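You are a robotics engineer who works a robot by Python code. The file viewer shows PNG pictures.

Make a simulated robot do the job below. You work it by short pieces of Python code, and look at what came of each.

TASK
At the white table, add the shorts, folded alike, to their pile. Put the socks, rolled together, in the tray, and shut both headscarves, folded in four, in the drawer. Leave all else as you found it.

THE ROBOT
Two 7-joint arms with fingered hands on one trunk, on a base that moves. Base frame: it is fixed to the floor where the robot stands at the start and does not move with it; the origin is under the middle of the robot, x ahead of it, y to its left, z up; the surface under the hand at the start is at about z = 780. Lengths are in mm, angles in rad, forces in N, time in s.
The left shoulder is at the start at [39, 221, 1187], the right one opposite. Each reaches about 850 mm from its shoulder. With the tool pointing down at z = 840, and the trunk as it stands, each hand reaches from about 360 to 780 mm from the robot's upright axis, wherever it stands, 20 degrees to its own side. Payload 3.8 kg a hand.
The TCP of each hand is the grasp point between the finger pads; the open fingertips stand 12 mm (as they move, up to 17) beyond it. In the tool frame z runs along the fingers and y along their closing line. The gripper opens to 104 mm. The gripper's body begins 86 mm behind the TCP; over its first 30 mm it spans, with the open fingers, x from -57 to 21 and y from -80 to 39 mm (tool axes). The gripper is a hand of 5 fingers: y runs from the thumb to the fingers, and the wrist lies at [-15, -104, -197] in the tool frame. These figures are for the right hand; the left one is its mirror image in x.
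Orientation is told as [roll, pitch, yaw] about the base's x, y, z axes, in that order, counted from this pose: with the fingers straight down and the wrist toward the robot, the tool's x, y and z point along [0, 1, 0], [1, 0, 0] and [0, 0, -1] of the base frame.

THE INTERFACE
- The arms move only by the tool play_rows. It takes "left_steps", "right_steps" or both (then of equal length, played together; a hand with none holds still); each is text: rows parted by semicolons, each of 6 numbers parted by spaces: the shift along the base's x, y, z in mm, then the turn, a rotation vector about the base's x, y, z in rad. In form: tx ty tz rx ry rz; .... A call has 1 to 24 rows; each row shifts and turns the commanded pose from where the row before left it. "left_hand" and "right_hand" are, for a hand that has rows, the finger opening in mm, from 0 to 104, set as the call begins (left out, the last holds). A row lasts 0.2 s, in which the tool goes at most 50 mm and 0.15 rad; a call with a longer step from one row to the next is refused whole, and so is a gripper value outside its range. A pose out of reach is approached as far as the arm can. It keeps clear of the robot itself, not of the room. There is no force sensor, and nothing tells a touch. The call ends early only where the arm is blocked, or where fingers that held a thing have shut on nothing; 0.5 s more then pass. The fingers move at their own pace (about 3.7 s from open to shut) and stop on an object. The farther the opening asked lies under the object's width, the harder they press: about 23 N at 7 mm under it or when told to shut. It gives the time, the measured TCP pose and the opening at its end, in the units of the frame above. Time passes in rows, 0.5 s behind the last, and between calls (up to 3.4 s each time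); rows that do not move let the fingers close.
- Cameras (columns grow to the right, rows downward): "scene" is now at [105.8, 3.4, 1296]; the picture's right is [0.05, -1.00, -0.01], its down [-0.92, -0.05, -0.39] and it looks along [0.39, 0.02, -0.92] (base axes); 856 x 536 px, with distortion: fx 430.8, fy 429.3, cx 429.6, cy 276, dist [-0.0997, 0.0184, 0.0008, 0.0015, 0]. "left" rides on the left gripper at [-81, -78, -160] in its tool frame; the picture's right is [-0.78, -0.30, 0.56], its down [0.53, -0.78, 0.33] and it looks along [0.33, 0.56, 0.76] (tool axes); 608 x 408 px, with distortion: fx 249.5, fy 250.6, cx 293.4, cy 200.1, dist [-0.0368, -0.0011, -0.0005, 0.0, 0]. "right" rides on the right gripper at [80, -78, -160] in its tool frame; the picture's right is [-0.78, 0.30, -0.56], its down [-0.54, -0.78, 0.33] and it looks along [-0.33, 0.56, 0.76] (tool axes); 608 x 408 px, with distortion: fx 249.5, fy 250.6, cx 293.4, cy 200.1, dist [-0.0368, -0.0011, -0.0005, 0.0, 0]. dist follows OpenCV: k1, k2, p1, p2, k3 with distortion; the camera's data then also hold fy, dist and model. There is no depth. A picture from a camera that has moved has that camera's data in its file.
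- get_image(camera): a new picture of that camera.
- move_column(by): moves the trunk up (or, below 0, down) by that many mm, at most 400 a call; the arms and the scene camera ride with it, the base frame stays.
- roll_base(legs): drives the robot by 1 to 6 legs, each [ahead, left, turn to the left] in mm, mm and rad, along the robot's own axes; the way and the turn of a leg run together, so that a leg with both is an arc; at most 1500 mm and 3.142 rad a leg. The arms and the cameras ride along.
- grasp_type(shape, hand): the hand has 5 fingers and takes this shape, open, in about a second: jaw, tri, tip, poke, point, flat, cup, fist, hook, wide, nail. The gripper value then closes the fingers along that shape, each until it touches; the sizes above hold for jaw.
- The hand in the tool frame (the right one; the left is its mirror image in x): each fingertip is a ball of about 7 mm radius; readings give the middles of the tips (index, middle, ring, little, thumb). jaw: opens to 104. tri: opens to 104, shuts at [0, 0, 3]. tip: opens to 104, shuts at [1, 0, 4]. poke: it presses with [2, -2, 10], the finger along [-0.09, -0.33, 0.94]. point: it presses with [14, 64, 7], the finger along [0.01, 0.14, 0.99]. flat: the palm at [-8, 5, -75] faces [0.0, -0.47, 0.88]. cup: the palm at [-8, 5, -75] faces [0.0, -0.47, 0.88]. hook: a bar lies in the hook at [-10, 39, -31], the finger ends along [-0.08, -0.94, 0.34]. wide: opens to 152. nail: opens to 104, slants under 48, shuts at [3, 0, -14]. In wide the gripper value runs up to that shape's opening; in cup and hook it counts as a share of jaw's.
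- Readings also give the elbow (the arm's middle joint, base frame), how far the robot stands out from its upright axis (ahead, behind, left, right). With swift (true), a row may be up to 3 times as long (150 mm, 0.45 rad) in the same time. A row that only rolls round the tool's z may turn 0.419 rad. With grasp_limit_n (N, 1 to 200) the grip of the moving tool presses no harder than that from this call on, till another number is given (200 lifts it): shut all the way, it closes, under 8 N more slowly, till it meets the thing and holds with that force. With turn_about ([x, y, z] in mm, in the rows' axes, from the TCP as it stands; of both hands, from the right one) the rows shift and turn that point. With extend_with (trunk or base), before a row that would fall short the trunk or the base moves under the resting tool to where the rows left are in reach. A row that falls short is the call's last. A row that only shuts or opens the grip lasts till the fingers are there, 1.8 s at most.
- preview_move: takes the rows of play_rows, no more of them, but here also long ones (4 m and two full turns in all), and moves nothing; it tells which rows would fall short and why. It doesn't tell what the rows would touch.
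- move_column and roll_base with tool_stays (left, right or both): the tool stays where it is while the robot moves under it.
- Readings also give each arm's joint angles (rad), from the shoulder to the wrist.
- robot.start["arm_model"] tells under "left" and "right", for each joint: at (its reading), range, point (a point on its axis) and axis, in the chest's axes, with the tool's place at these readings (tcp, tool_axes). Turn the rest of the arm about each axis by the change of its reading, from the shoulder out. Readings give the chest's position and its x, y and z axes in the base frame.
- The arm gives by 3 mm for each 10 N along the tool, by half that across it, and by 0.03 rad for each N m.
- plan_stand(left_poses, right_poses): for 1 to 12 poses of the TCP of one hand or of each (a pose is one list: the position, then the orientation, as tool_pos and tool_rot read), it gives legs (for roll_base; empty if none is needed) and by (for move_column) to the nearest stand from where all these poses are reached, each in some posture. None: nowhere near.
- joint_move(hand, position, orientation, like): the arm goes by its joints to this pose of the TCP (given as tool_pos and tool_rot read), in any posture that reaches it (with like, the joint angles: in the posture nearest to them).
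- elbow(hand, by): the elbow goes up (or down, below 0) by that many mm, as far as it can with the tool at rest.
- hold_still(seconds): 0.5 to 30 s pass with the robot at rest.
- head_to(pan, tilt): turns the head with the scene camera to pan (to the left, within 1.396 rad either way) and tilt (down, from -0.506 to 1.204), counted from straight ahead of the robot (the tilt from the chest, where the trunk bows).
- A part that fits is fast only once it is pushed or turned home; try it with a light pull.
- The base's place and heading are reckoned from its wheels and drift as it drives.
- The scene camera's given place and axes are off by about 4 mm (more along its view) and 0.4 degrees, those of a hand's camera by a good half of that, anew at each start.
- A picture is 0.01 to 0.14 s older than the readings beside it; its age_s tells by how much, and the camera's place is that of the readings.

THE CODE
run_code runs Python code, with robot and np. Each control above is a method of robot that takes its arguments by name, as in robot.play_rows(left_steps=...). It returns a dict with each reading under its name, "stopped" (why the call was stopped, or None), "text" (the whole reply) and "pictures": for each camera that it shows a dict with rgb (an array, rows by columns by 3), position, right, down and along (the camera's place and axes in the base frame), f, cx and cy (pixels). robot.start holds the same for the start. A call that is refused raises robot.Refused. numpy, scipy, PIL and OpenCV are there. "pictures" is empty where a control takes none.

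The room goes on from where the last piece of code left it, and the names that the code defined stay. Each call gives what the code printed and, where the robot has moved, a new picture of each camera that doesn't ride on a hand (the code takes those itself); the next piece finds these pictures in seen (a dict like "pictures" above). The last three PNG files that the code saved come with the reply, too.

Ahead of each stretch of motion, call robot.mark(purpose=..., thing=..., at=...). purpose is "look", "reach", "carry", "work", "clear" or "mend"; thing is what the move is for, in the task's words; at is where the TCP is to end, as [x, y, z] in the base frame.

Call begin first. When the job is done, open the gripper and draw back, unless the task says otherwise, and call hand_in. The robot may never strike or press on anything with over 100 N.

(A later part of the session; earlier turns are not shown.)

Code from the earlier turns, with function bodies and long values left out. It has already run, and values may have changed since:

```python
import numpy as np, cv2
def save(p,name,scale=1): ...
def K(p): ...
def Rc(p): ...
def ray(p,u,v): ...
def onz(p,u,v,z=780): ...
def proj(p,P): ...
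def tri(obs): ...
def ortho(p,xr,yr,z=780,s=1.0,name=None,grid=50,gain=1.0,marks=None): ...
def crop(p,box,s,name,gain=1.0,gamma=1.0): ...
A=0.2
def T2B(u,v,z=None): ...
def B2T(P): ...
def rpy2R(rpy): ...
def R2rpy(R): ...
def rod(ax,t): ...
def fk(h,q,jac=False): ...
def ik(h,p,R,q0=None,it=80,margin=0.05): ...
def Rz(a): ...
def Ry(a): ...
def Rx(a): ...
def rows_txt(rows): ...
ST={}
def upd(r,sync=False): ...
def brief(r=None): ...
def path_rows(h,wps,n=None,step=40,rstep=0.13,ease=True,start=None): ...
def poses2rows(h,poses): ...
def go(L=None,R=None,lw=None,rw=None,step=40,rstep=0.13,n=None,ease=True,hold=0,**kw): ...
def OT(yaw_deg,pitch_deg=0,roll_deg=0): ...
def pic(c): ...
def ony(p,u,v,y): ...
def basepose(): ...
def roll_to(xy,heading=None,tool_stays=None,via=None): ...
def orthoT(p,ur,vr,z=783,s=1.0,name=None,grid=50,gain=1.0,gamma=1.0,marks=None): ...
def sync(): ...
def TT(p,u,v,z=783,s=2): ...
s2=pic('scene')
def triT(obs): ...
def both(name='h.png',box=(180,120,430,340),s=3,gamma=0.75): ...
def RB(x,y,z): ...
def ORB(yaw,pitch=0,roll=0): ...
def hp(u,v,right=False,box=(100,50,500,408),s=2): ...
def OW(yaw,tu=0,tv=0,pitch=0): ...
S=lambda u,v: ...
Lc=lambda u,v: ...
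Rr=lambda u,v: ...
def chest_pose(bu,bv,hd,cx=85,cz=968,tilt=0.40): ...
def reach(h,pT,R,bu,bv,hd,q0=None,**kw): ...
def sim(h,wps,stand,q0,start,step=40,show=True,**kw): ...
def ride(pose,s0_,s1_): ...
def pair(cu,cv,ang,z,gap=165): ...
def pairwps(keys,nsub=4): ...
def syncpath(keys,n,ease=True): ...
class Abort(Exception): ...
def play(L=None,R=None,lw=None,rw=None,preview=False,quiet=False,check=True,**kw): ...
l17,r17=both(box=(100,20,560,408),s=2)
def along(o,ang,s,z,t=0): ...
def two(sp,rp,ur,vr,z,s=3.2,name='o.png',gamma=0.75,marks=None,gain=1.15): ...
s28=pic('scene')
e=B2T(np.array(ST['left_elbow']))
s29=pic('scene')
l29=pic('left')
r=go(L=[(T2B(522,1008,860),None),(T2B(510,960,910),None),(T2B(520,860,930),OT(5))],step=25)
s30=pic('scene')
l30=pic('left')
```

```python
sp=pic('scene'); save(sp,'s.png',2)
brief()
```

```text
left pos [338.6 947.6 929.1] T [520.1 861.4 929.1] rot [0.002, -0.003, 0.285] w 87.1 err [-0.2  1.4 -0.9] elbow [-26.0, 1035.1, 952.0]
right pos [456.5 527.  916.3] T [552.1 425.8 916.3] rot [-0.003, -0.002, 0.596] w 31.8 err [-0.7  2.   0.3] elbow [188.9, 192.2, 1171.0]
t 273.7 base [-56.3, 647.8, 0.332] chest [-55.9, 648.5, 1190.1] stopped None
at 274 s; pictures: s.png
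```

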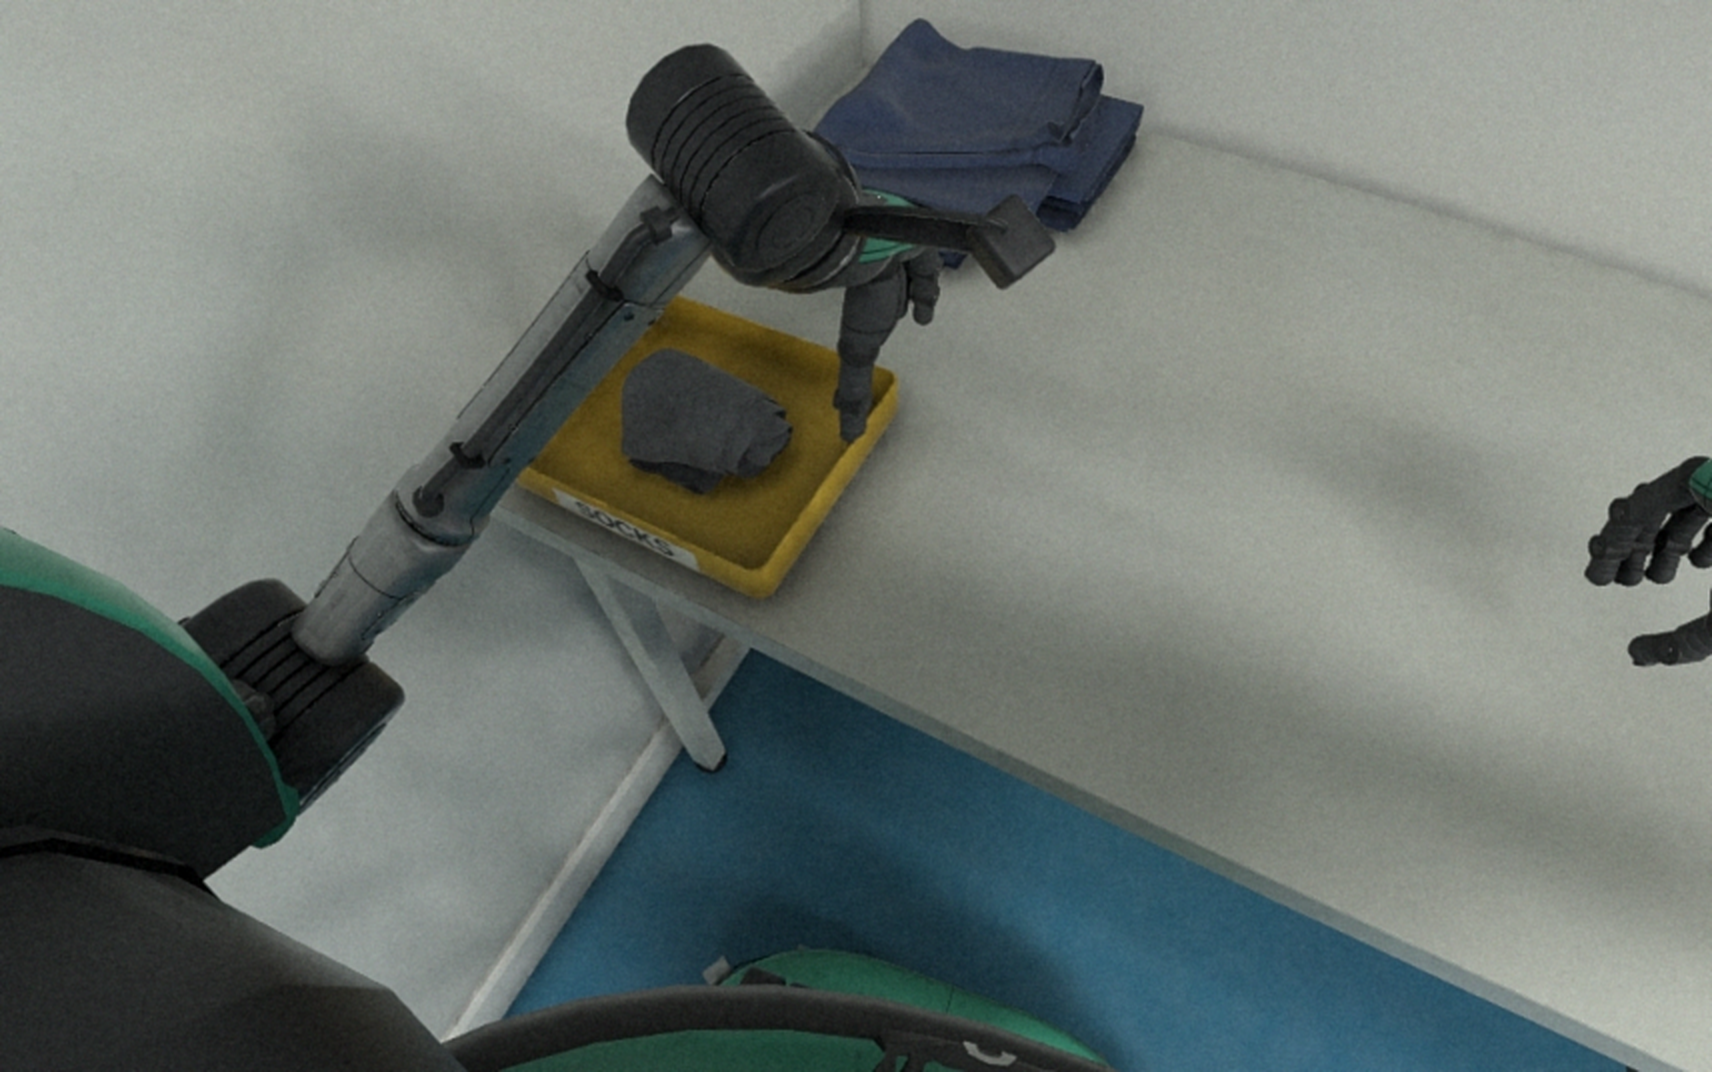

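```python
print(robot.start['pictures'].keys())
p0=robot.start['pictures']['scene']; save(p0,'s0.png',2)
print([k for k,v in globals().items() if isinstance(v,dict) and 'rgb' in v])
import os; print(os.listdir('.'))
```

```text
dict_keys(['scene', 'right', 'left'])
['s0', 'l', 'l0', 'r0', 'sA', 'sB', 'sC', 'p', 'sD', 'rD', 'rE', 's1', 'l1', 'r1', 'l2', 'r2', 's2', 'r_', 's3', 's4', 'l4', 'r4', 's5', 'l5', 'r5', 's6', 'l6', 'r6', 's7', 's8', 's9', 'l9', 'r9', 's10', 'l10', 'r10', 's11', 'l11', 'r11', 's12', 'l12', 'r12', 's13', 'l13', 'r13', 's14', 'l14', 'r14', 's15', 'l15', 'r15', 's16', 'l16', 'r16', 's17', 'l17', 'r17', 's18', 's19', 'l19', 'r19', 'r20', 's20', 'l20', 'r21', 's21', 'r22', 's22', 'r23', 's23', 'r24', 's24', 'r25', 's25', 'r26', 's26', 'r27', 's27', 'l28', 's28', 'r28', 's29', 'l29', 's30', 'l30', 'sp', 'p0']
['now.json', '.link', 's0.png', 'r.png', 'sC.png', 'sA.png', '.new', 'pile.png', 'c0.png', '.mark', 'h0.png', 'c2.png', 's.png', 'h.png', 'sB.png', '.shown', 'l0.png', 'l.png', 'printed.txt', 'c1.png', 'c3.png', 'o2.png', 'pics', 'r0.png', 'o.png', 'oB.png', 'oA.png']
at 274 s; pictures: s0.png
```

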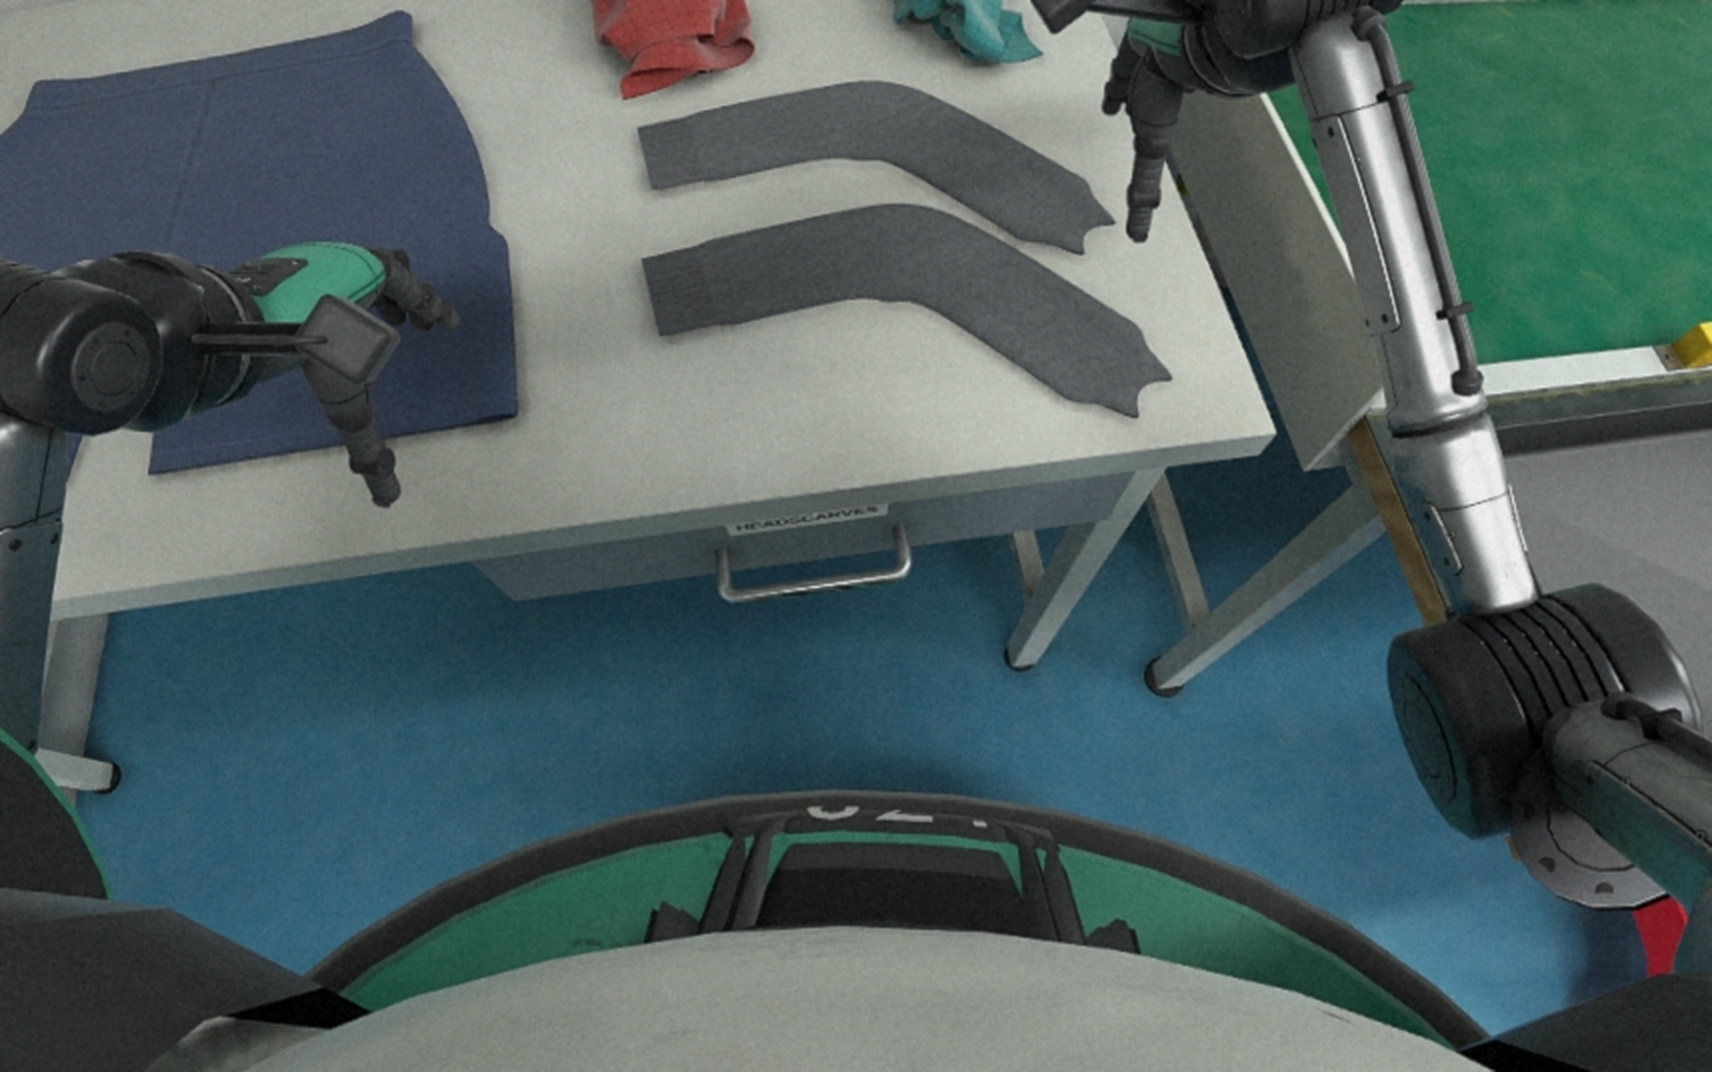

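```python
cands=[k for k,v in globals().items() if isinstance(v,dict) and 'rgb' in v]
for k in cands:
    v=globals()[k]
    P=np.array([T2B(920,50,800),T2B(900,-230,800)])
    d=(P-np.array(v['position']))@np.array(v['along'])
    uv=proj(v,P); H,W=v['rgb'].shape[:2]
    ok=[(d[i]>0 and 0<uv[i,0]<W and 0<uv[i,1]<H) for i in range(2)]
    if any(ok): print(k,B2T(v['position']).round(0),uv.round(0).tolist(),d.round(0))
```

```text
l [469. -44. 955.] [[229.0, 36.0], [393.0, -116.0]] [395. 282.]
l0 [ 321.  137. 1046.] [[260.0, 29.0], [361.0, -82.0]] [534. 460.]
r0 [ 474. -173. 1041.] [[98.0, -98.0], [275.0, 38.0]] [297. 411.]
sA [ 128.  -13. 1322.] [[386.0, 184.0], [516.0, 184.0]] [925. 918.]
sB [ 133.   23. 1354.] [[557.0, 357.0], [703.0, 384.0]] [907. 798.]
sC [ 113.   35. 1320.] [[652.0, 187.0], [807.0, 238.0]] [833. 711.]
rD [ 316. -286. 1061.] [[459.0, 237.0], [469.0, 366.0]] [608. 453.]
rE [ 319. -286. 1060.] [[460.0, 238.0], [470.0, 367.0]] [604. 449.]
s1 [ 400.  283. 1078.] [[567.0, 137.0], [757.0, 133.0]] [575. 575.]
l1 [ 682.  395. 1059.] [[324.0, 46.0], [367.0, -68.0]] [415. 461.]
r1 [ 456.   40. 1060.] [[437.0, 388.0], [-1000.0, -1000.0]] [379. 224.]
l2 [817. 342. 961.] [[330.0, 9.0], [355.0, -117.0]] [273. 350.]
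s2 [ 400.  283. 1078.] [[566.0, 137.0], [757.0, 133.0]] [575. 575.]
r_ [ 341. -173.  961.] [[266.0, -98.0], [375.0, 32.0]] [397. 465.]
s3 [ 399.  283. 1077.] [[566.0, 137.0], [757.0, 133.0]] [576. 575.]
s6 [ 430.  590. 1072.] [[835.0, 136.0], [1033.0, 151.0]] [526. 512.]
s7 [ 428.  590. 1073.] [[833.0, 137.0], [1031.0, 151.0]] [528. 514.]
s8 [ 296.  590. 1071.] [[781.0, 89.0], [948.0, 105.0]] [613. 599.]
s9 [ 296.  590. 1071.] [[781.0, 89.0], [948.0, 104.0]] [613. 599.]
r9 [ 407.  441. 1062.] [[489.0, 389.0], [535.0, 531.0]] [457. 400.]
s10 [ 296.  589. 1072.] [[780.0, 90.0], [947.0, 105.0]] [614. 600.]
r10 [ 451.  431. 1061.] [[465.0, 306.0], [523.0, 418.0]] [506. 496.]
s11 [ 296.  590. 1071.] [[781.0, 89.0], [948.0, 105.0]] [613. 599.]
r11 [ 543.  508. 1061.] [[459.0, 288.0], [518.0, 370.0]] [515. 552.]
r12 [ 608.  602. 1019.] [[513.0, 333.0], [562.0, 414.0]] [456. 502.]
s17 [ 114.  -62. 1311.] [[369.0, 106.0], [503.0, 114.0]] [883. 878.]
l17 [601. -42. 973.] [[252.0, 88.0], [466.0, -83.0]] [337. 224.]
r17 [ 475. -173.  976.] [[222.0, -87.0], [356.0, 65.0]] [329. 397.]
s18 [ 148.  -79. 1306.] [[342.0, 91.0], [483.0, 92.0]] [837. 836.]
s19 [ 148.  -79. 1305.] [[342.0, 90.0], [483.0, 91.0]] [836. 835.]
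l19 [ 439.  120. 1049.] [[253.0, 80.0], [352.0, -40.0]] [487. 440.]
r19 [ 308. -252. 1021.] [[379.0, 56.0], [429.0, 161.0]] [593. 549.]
s20 [ 148.  -79. 1306.] [[342.0, 90.0], [483.0, 91.0]] [836. 835.]
l20 [ 440.  120. 1049.] [[253.0, 80.0], [352.0, -41.0]] [486. 439.]
r21 [ 361. -207. 1026.] [[379.0, 79.0], [430.0, 194.0]] [562. 512.]
s21 [ 148.  -78. 1306.] [[342.0, 91.0], [483.0, 92.0]] [838. 837.]
r22 [492. -72. 986.] [[-1000.0, -1000.0], [580.0, 259.0]] [212. 297.]
s22 [ 148.  -79. 1306.] [[342.0, 90.0], [483.0, 92.0]] [837. 836.]
r23 [ 403. -194. 1033.] [[400.0, 130.0], [441.0, 258.0]] [549. 463.]
s23 [ 148.  -78. 1306.] [[342.0, 91.0], [483.0, 92.0]] [837. 836.]
r24 [ 451. -178.  935.] [[449.0, 255.0], [539.0, 468.0]] [447. 247.]
s24 [ 148.  -78. 1307.] [[342.0, 91.0], [483.0, 92.0]] [838. 837.]
r25 [456. 102. 998.] [[456.0, 387.0], [310.0, 488.0]] [353. 372.]
s25 [ 146.  129. 1306.] [[445.0, 86.0], [584.0, 90.0]] [845. 845.]
r26 [ 472. -130. 1052.] [[439.0, 301.0], [426.0, 517.0]] [441. 280.]
s26 [ 145.  129. 1306.] [[445.0, 86.0], [584.0, 90.0]] [846. 845.]
r27 [ 473.  -48. 1057.] [[439.0, 379.0], [-1000.0, -1000.0]] [380. 211.]
s27 [ 146.  129. 1306.] [[445.0, 86.0], [584.0, 89.0]] [845. 844.]
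l28 [ 448.  143. 1050.] [[141.0, 342.0], [153.0, 203.0]] [412. 555.]
s28 [ 146.  129. 1305.] [[445.0, 85.0], [584.0, 89.0]] [844. 844.]
r28 [ 416. -180. 1077.] [[300.0, 39.0], [371.0, 152.0]] [519. 526.]
at 274 s; pictures: none, as the robot has not moved
```

```python
crop(s2,(490,60,830,230),5,'c0.png',gamma=0.8)
crop(s28,(370,20,660,160),5.5,'c1.png',gamma=0.8)
crop(l17,(150,0,400,190),6,'c2.png',gamma=0.8)
```

```text
at 274 s; pictures: c0.png, c1.png, c2.png
```

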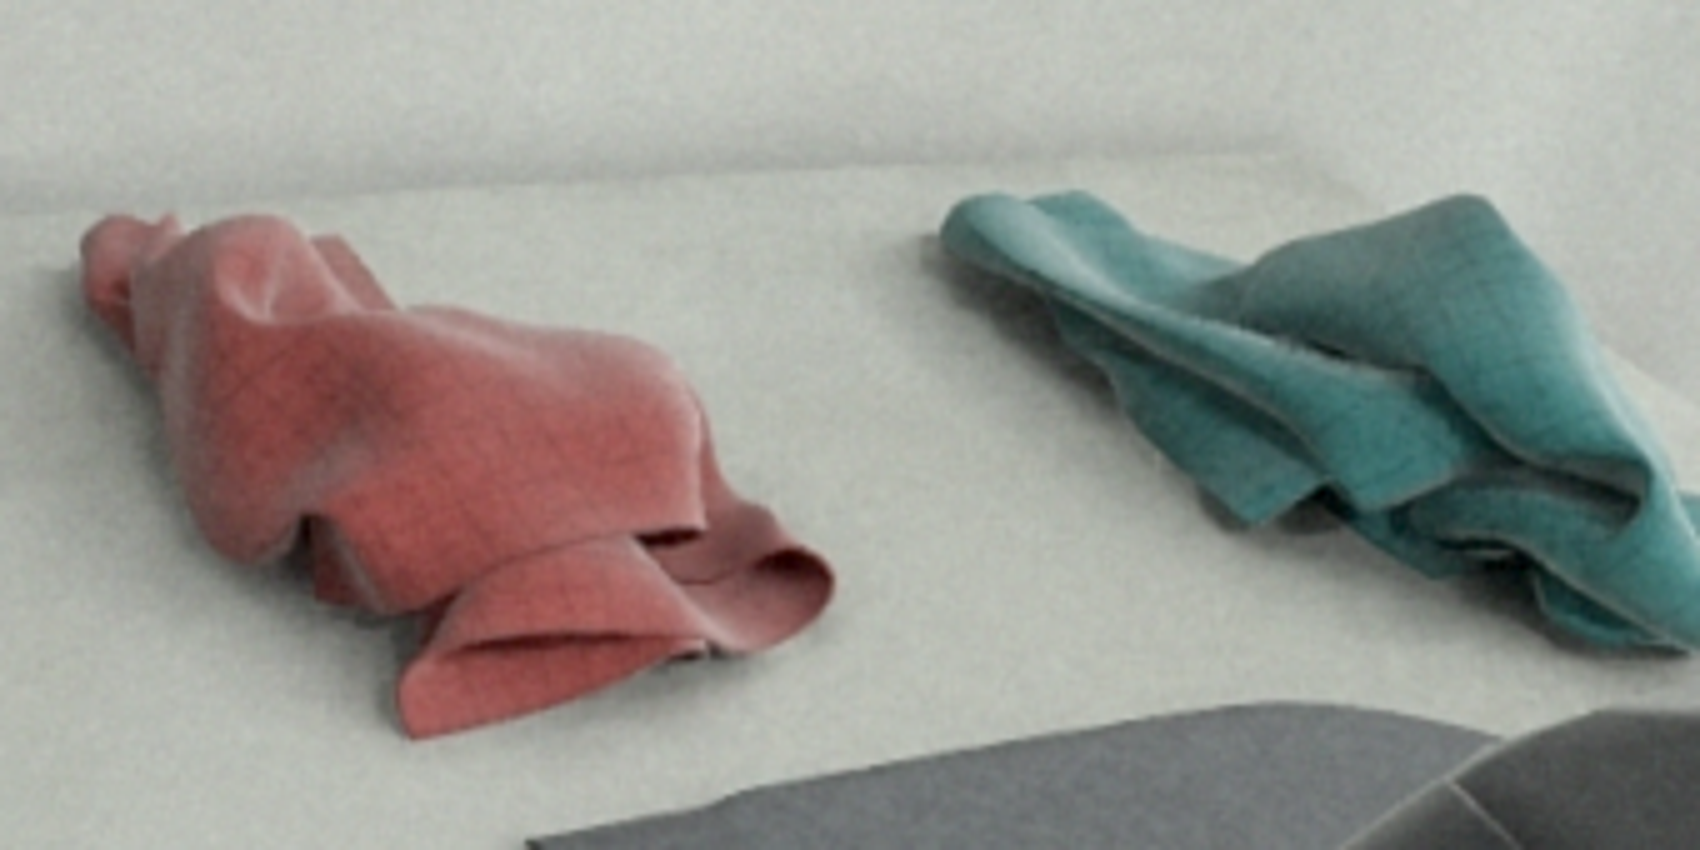

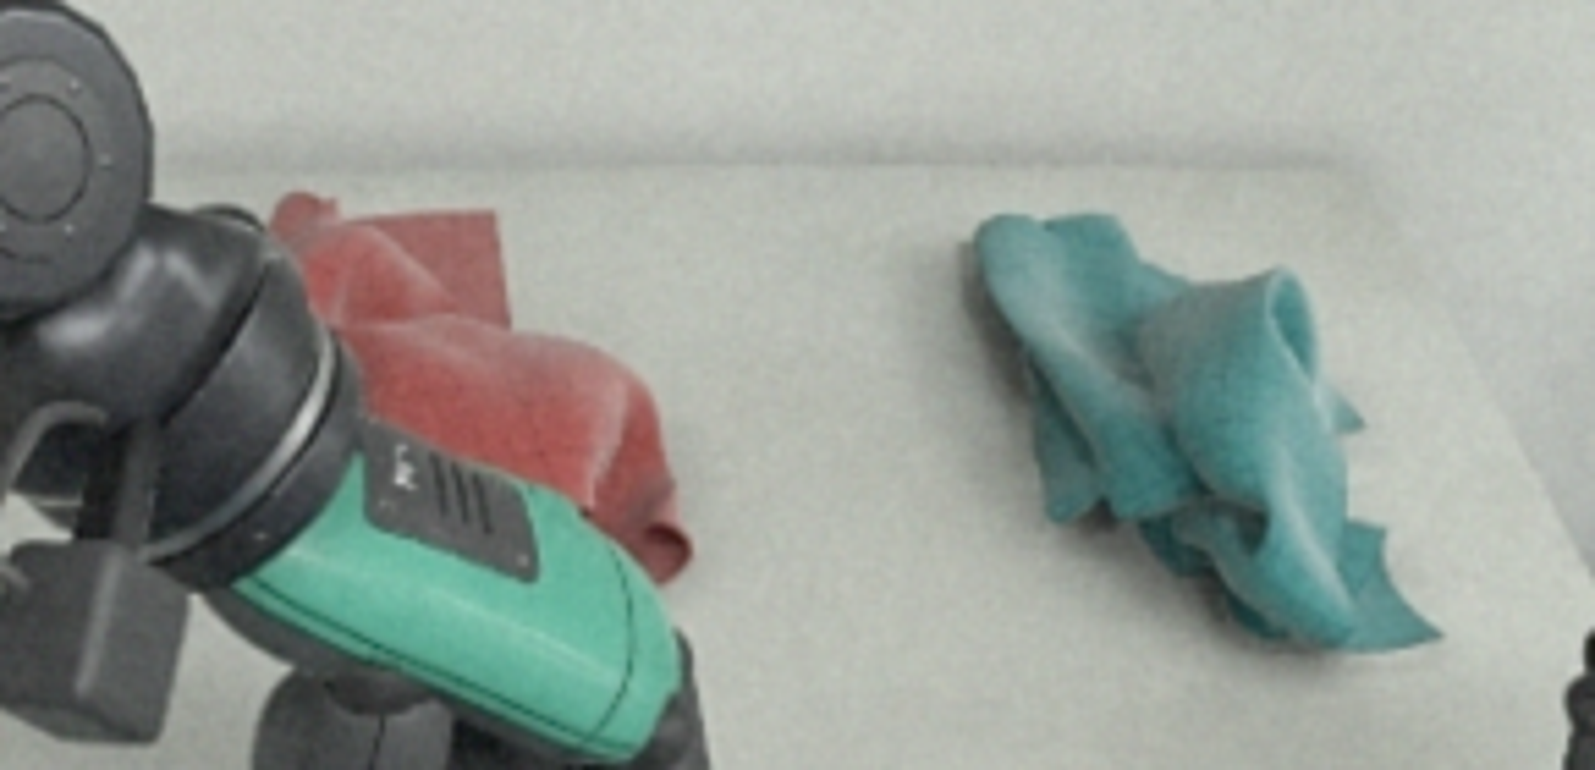

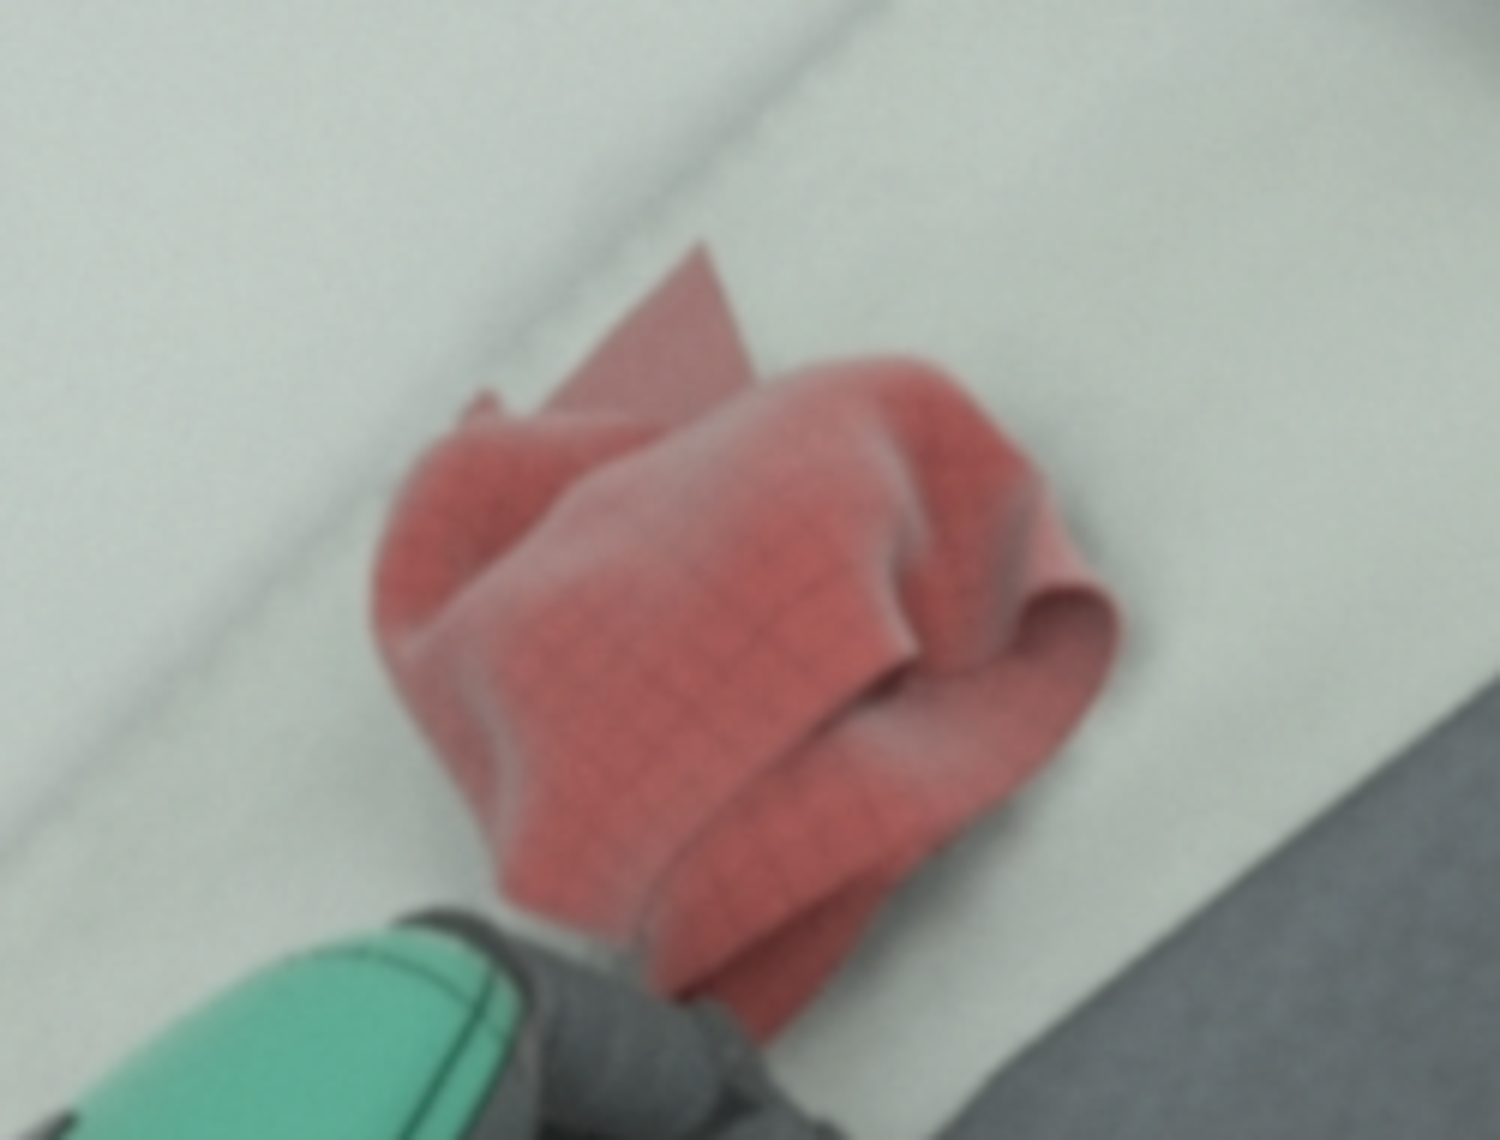

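```python
print([ (k,v) for k,v in ST.items() if 'stand' in k or 'out' in k])
robot.mark(purpose='reach',thing='red headscarf',at=T2B(785,92,800).round(0).tolist())
roll_to(T2B(95,60,0)[:2],heading=A)
upd(robot.head_to(pan=0.0,tilt=0.8)); sync(); brief()
s31=pic('scene'); l31=pic('left'); r31=pic('right')
save(s31,'s.png',2); save(l31,'l.png',2)
```

```text
[('stands out', [540.0, 340.0, 430.0, 580.0]), ("left joints allow a turn about the tool's z of", [3.84, -1.047]), ("right joints allow a turn about the tool's z of", [2.269, -3.491]), ('left hand out of reach, approached as far as the arm can', 'row 3 (row 3: the arm is stretched; short by 13.0 mm and 0.0 rad)')]
left pos [512.7 317.5 929.3] T [565.6 209.3 929.3] rot [0.003, -0.003, 0.147] w 87.1 err [ 0.4  2.  -0.7] elbow [163.0, 456.1, 952.0]
right pos [ 572.  -115.6  915.5] T [ 537.6 -226.9  915.5] rot [0.0, -0.002, 0.457] w 31.8 err [ 0.4  2.4 -0.5] elbow [260.9, -409.0, 1171.1]
t 277.5 base [79.9, 74.3, 0.194] chest [81.3, 74.4, 1190.2] stopped None
left pos [511.9 319.4 929.2] T [565.2 211.3 929.2] rot [0.002, -0.003, 0.147] w 87.1 err [0. 0. 0.] elbow [163.0, 456.1, 952.0]
right pos [ 571.5 -113.5  916.4] T [ 537.6 -224.8  916.4] rot [-0.003, -0.002, 0.457] w 31.8 err [0. 0. 0.] elbow [261.0, -408.1, 1171.0]
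t 278.7 base [79.8, 74.7, 0.194] chest [80.6, 77.1, 1189.9] stopped None
at 279 s; pictures: scene, s.png, l.png
```

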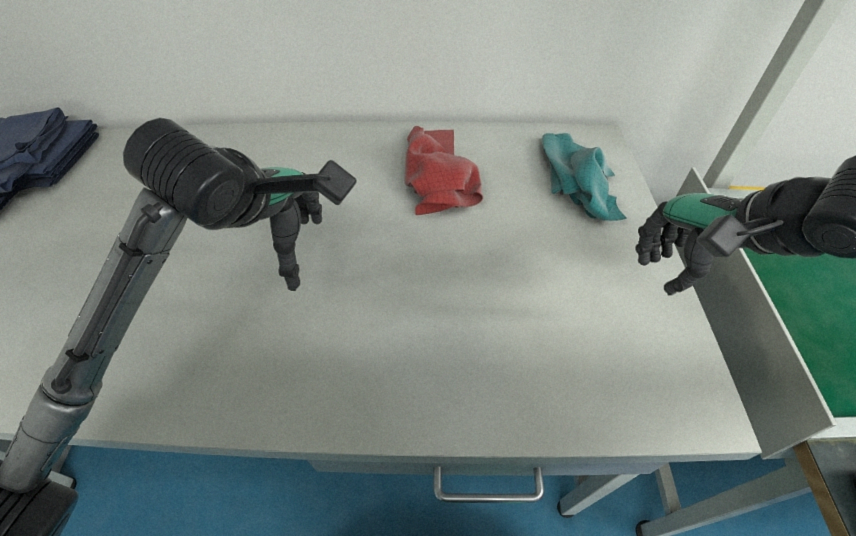

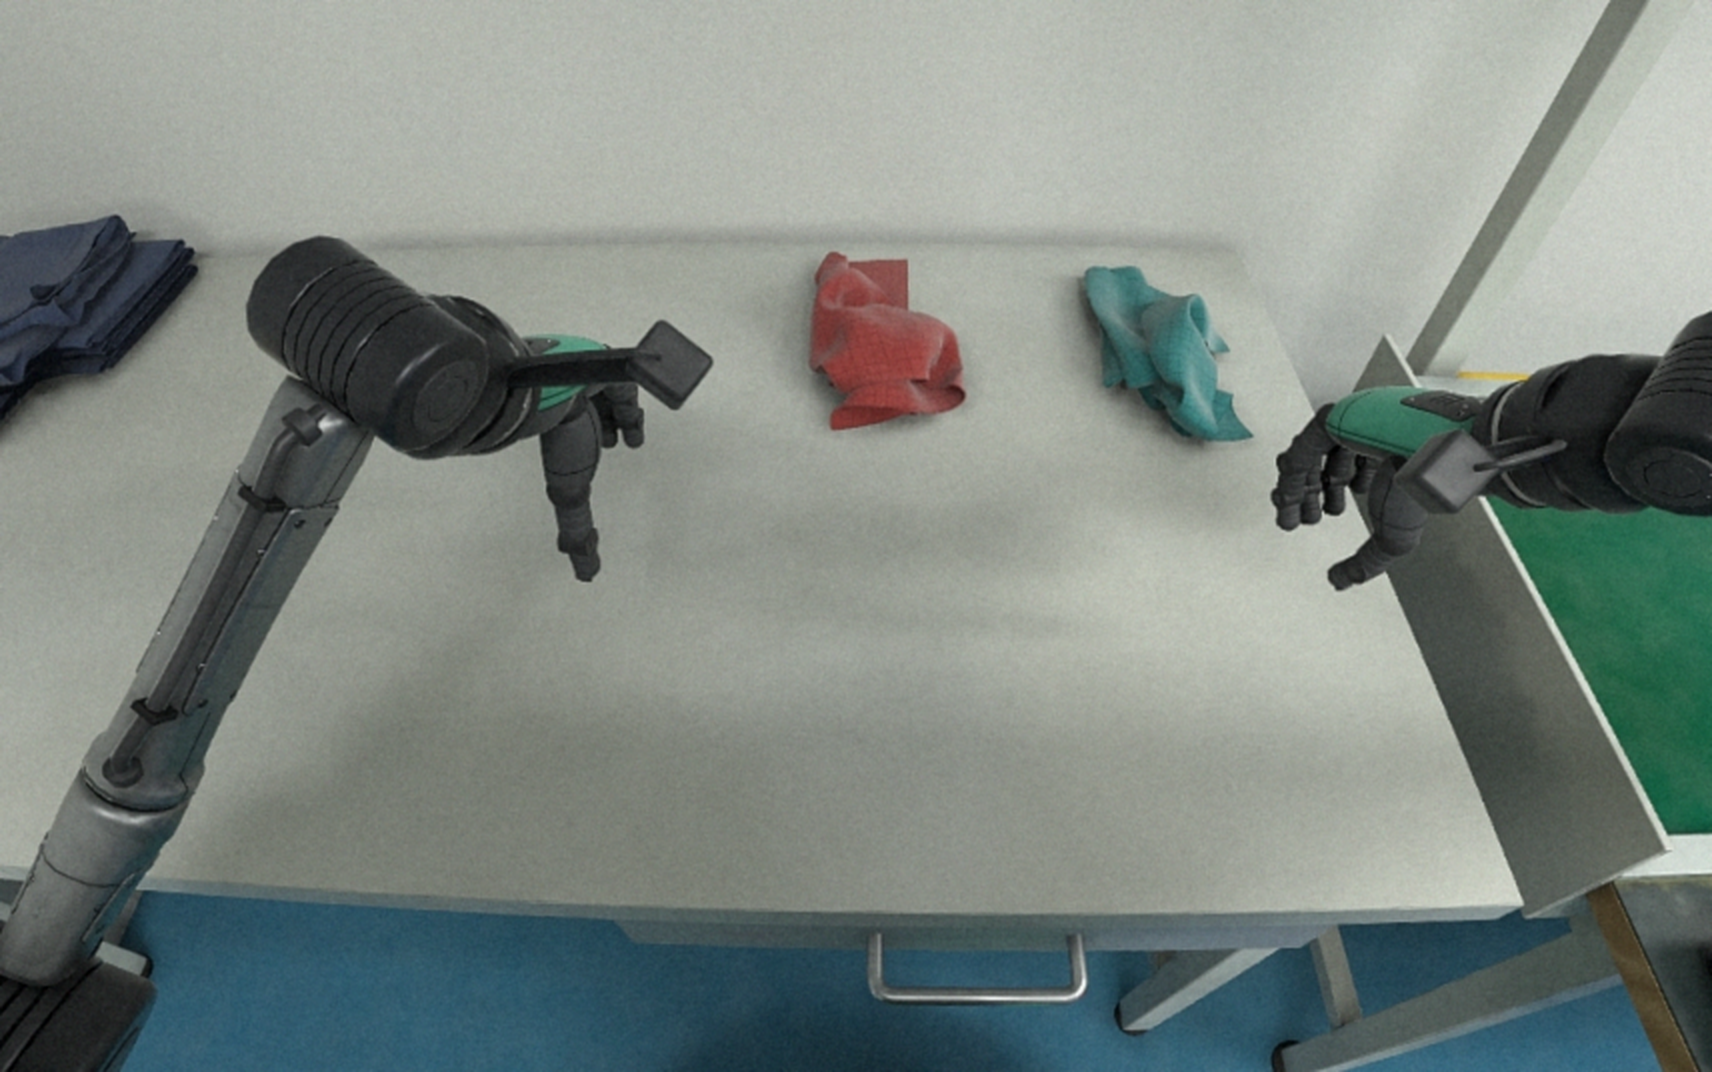

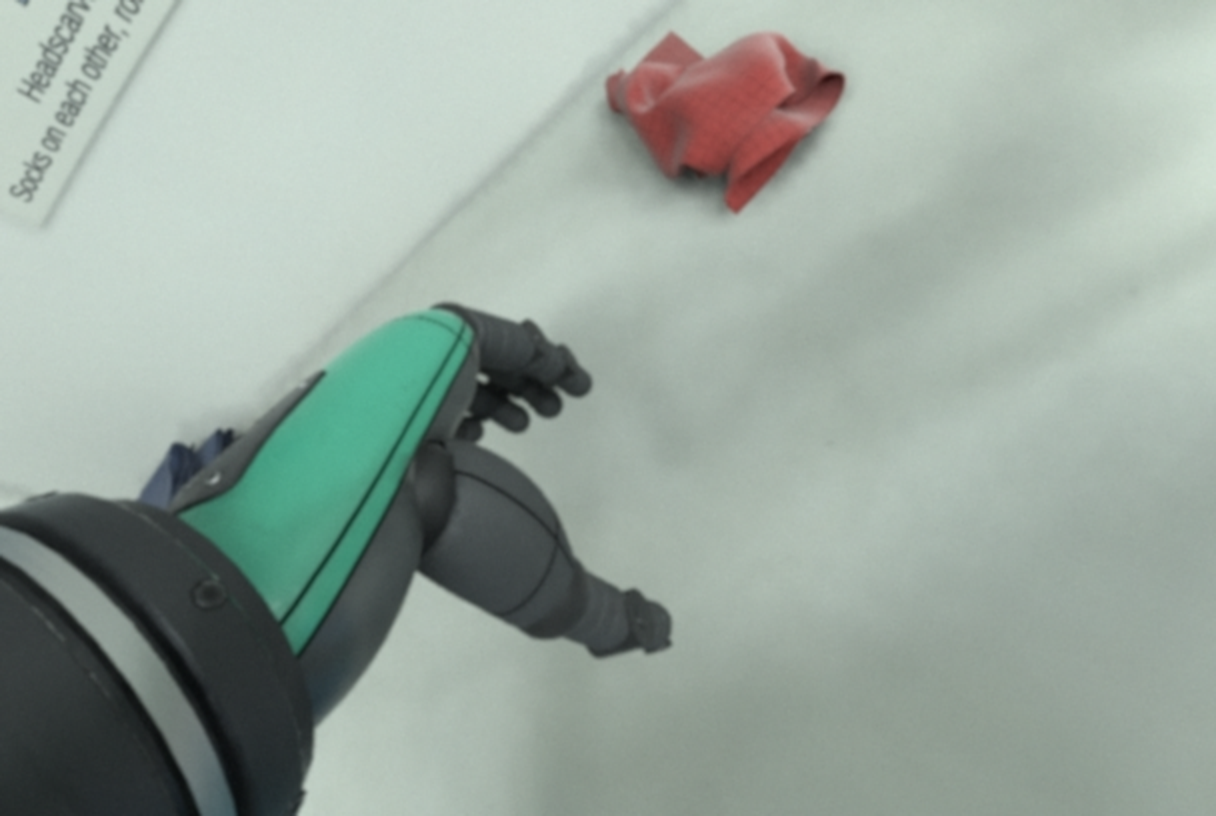

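```python
crop(s31,(385,115,505,225),10,'c0.png',gamma=0.8)
crop(l31,(290,0,440,120),8,'c1.png',gamma=0.8)
save(r31,'r.png',2)
```

```text
at 279 s; pictures: c0.png, c1.png, r.png
```

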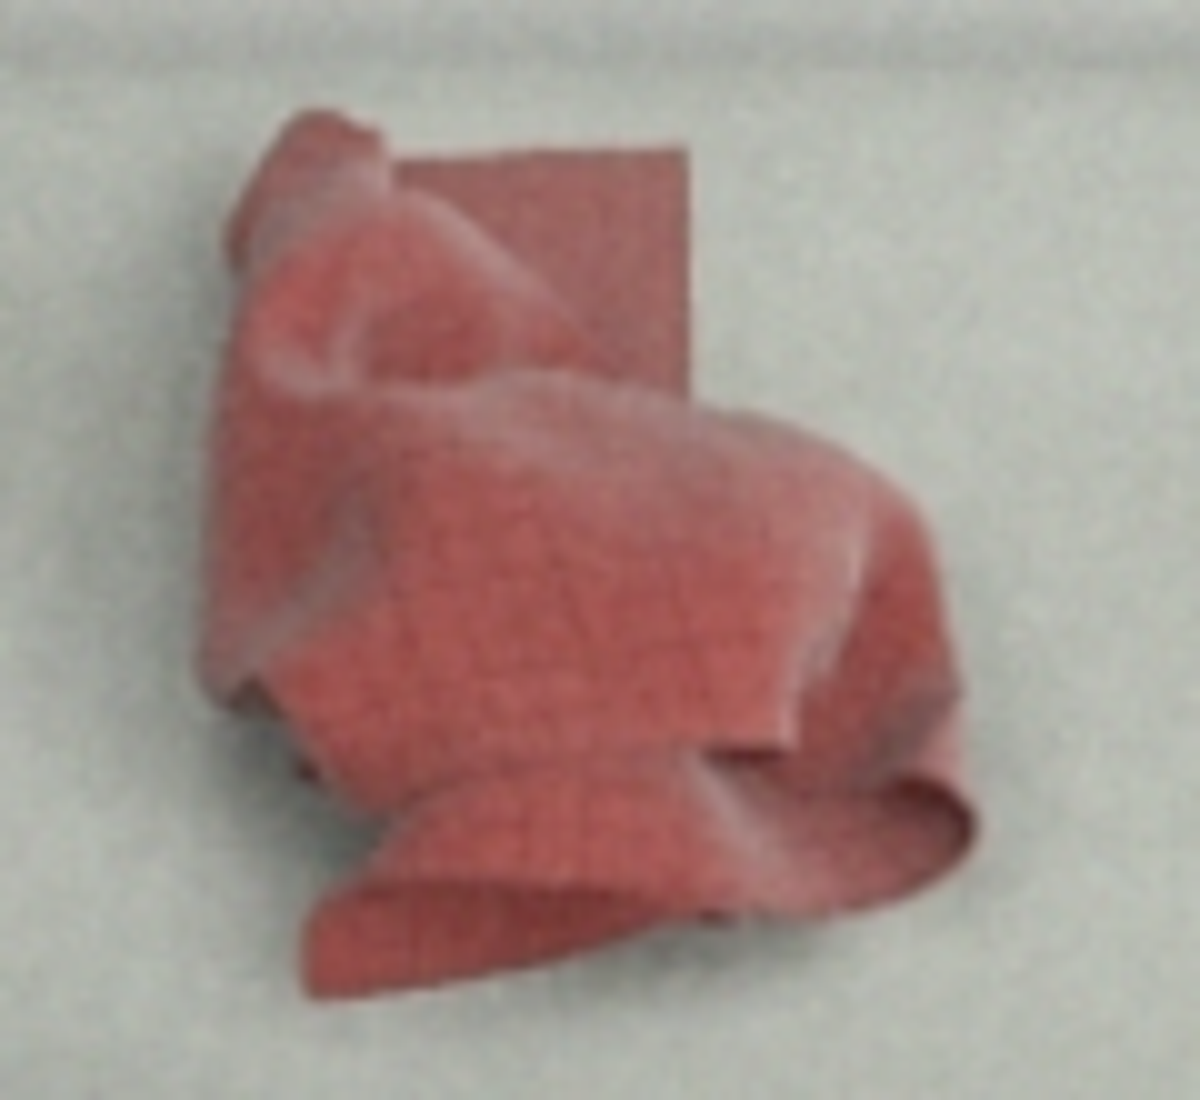

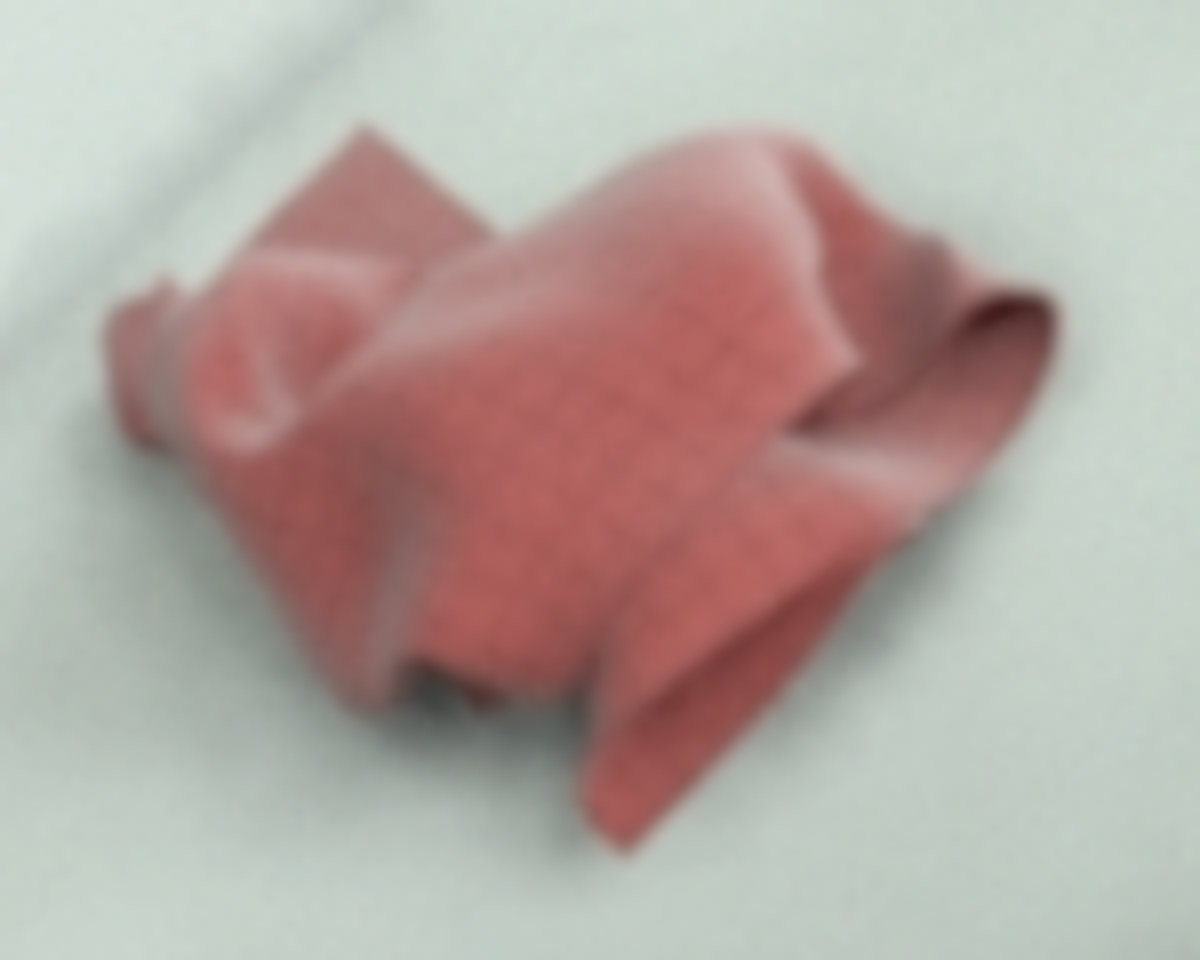

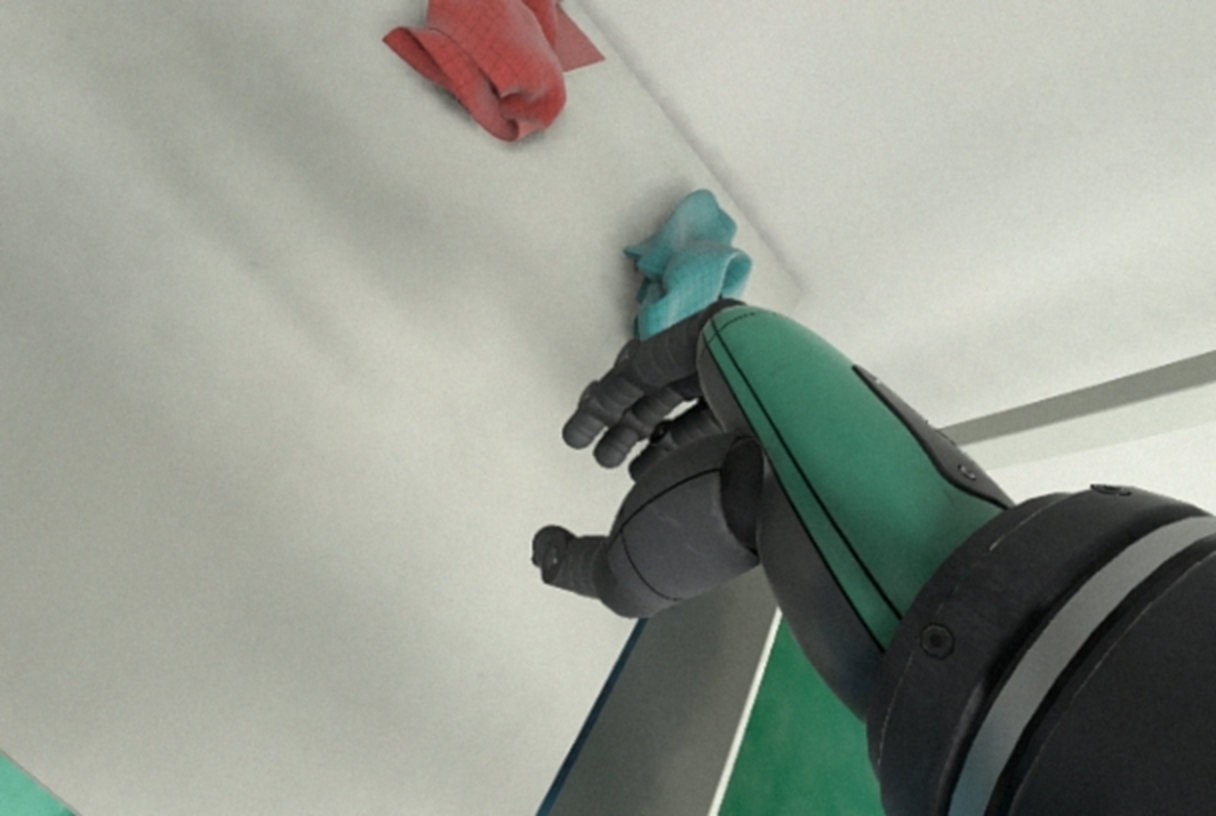

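```python
crop(r31,(180,0,320,85),10,'c2.png',gamma=0.8)
def cp(p,box,s,x,y): return (p,box[0]+x/s-0.5+0.5/s,box[1]+y/s-0.5+0.5/s)
S_=lambda x,y:cp(s31,(385,115),10,x,y); L_=lambda x,y:cp(l31,(290,0),8,x,y)
print('near corner',triT([S_(310,998),L_(627,857),(r31,191.5,20)]))
print('top pt',triT([S_(793,750),L_(860,360)]))
print('far corner',triT([S_(688,150),L_(365,125),(r31,302,29.5)]))
print('curl',triT([S_(360,885),L_(635,722)]))
print('loop',triT([S_(975,825),L_(1055,325)]))
print('front edge',TT(s31,600,900,780),TT(s31,1500,905,780),TT(s31,200,881,780))
```

```text
near corner (array([779.2,  79.6, 780.7]), array([0.6, 5.1, 4.6]))
top pt (array([822.9,  -7.9, 797.4]), array([2.9, 2.9]))
far corner (array([ 1.0485e+03, -2.0000e-01,  7.7990e+02]), array([1.6, 6.7, 5.4]))
curl (array([764.7,  70.4, 817.9]), array([2.6, 2.6]))
loop (array([816.4, -41.3, 781.7]), array([5.4, 5.4]))
front edge [370. 215. 780.] [ 354. -343.  780.] [373. 481. 780.]
at 279 s; pictures: c2.png
```

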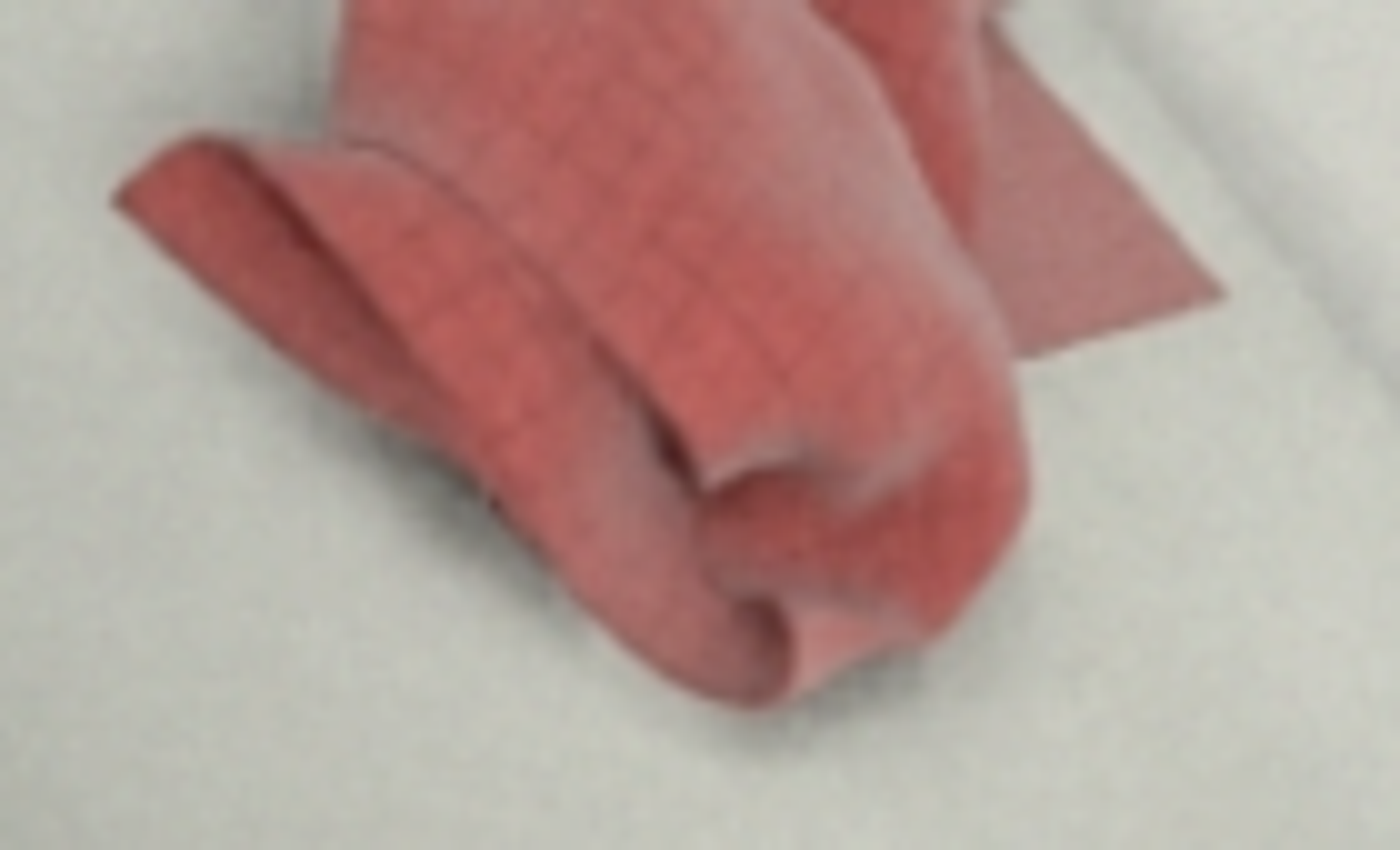

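```python
robot.mark(purpose='reach',thing='red headscarf',at=T2B(783,76,790).round(0).tolist())
go(L=[(T2B(778,80,845),OW(-20,10,0))],lw=45)
l32=pic('left'); s32=pic('scene'); r32=pic('right')
crop(l32,(220,60,440,320),4,'c0.png',gamma=0.8)
crop(r32,(150,0,320,85),8,'c1.png',gamma=0.8)
```

```text
left pos [746.2 233.5 845.4] T [777.7  80.6 845.4] rot [0.061, -0.161, -0.155] w 45.5 err [-0.4  0.5  0.4] elbow [301.1, 362.1, 1007.0]
right pos [ 571.4 -113.5  916.5] T [ 537.5 -224.8  916.5] rot [-0.003, -0.002, 0.457] w 31.8 err [-0.1  0.   0.1] elbow [261.0, -408.1, 1171.0]
t 280.8 base [79.8, 74.7, 0.194] chest [80.6, 77.1, 1189.7] stopped None
at 281 s; pictures: scene, c0.png, c1.png
```

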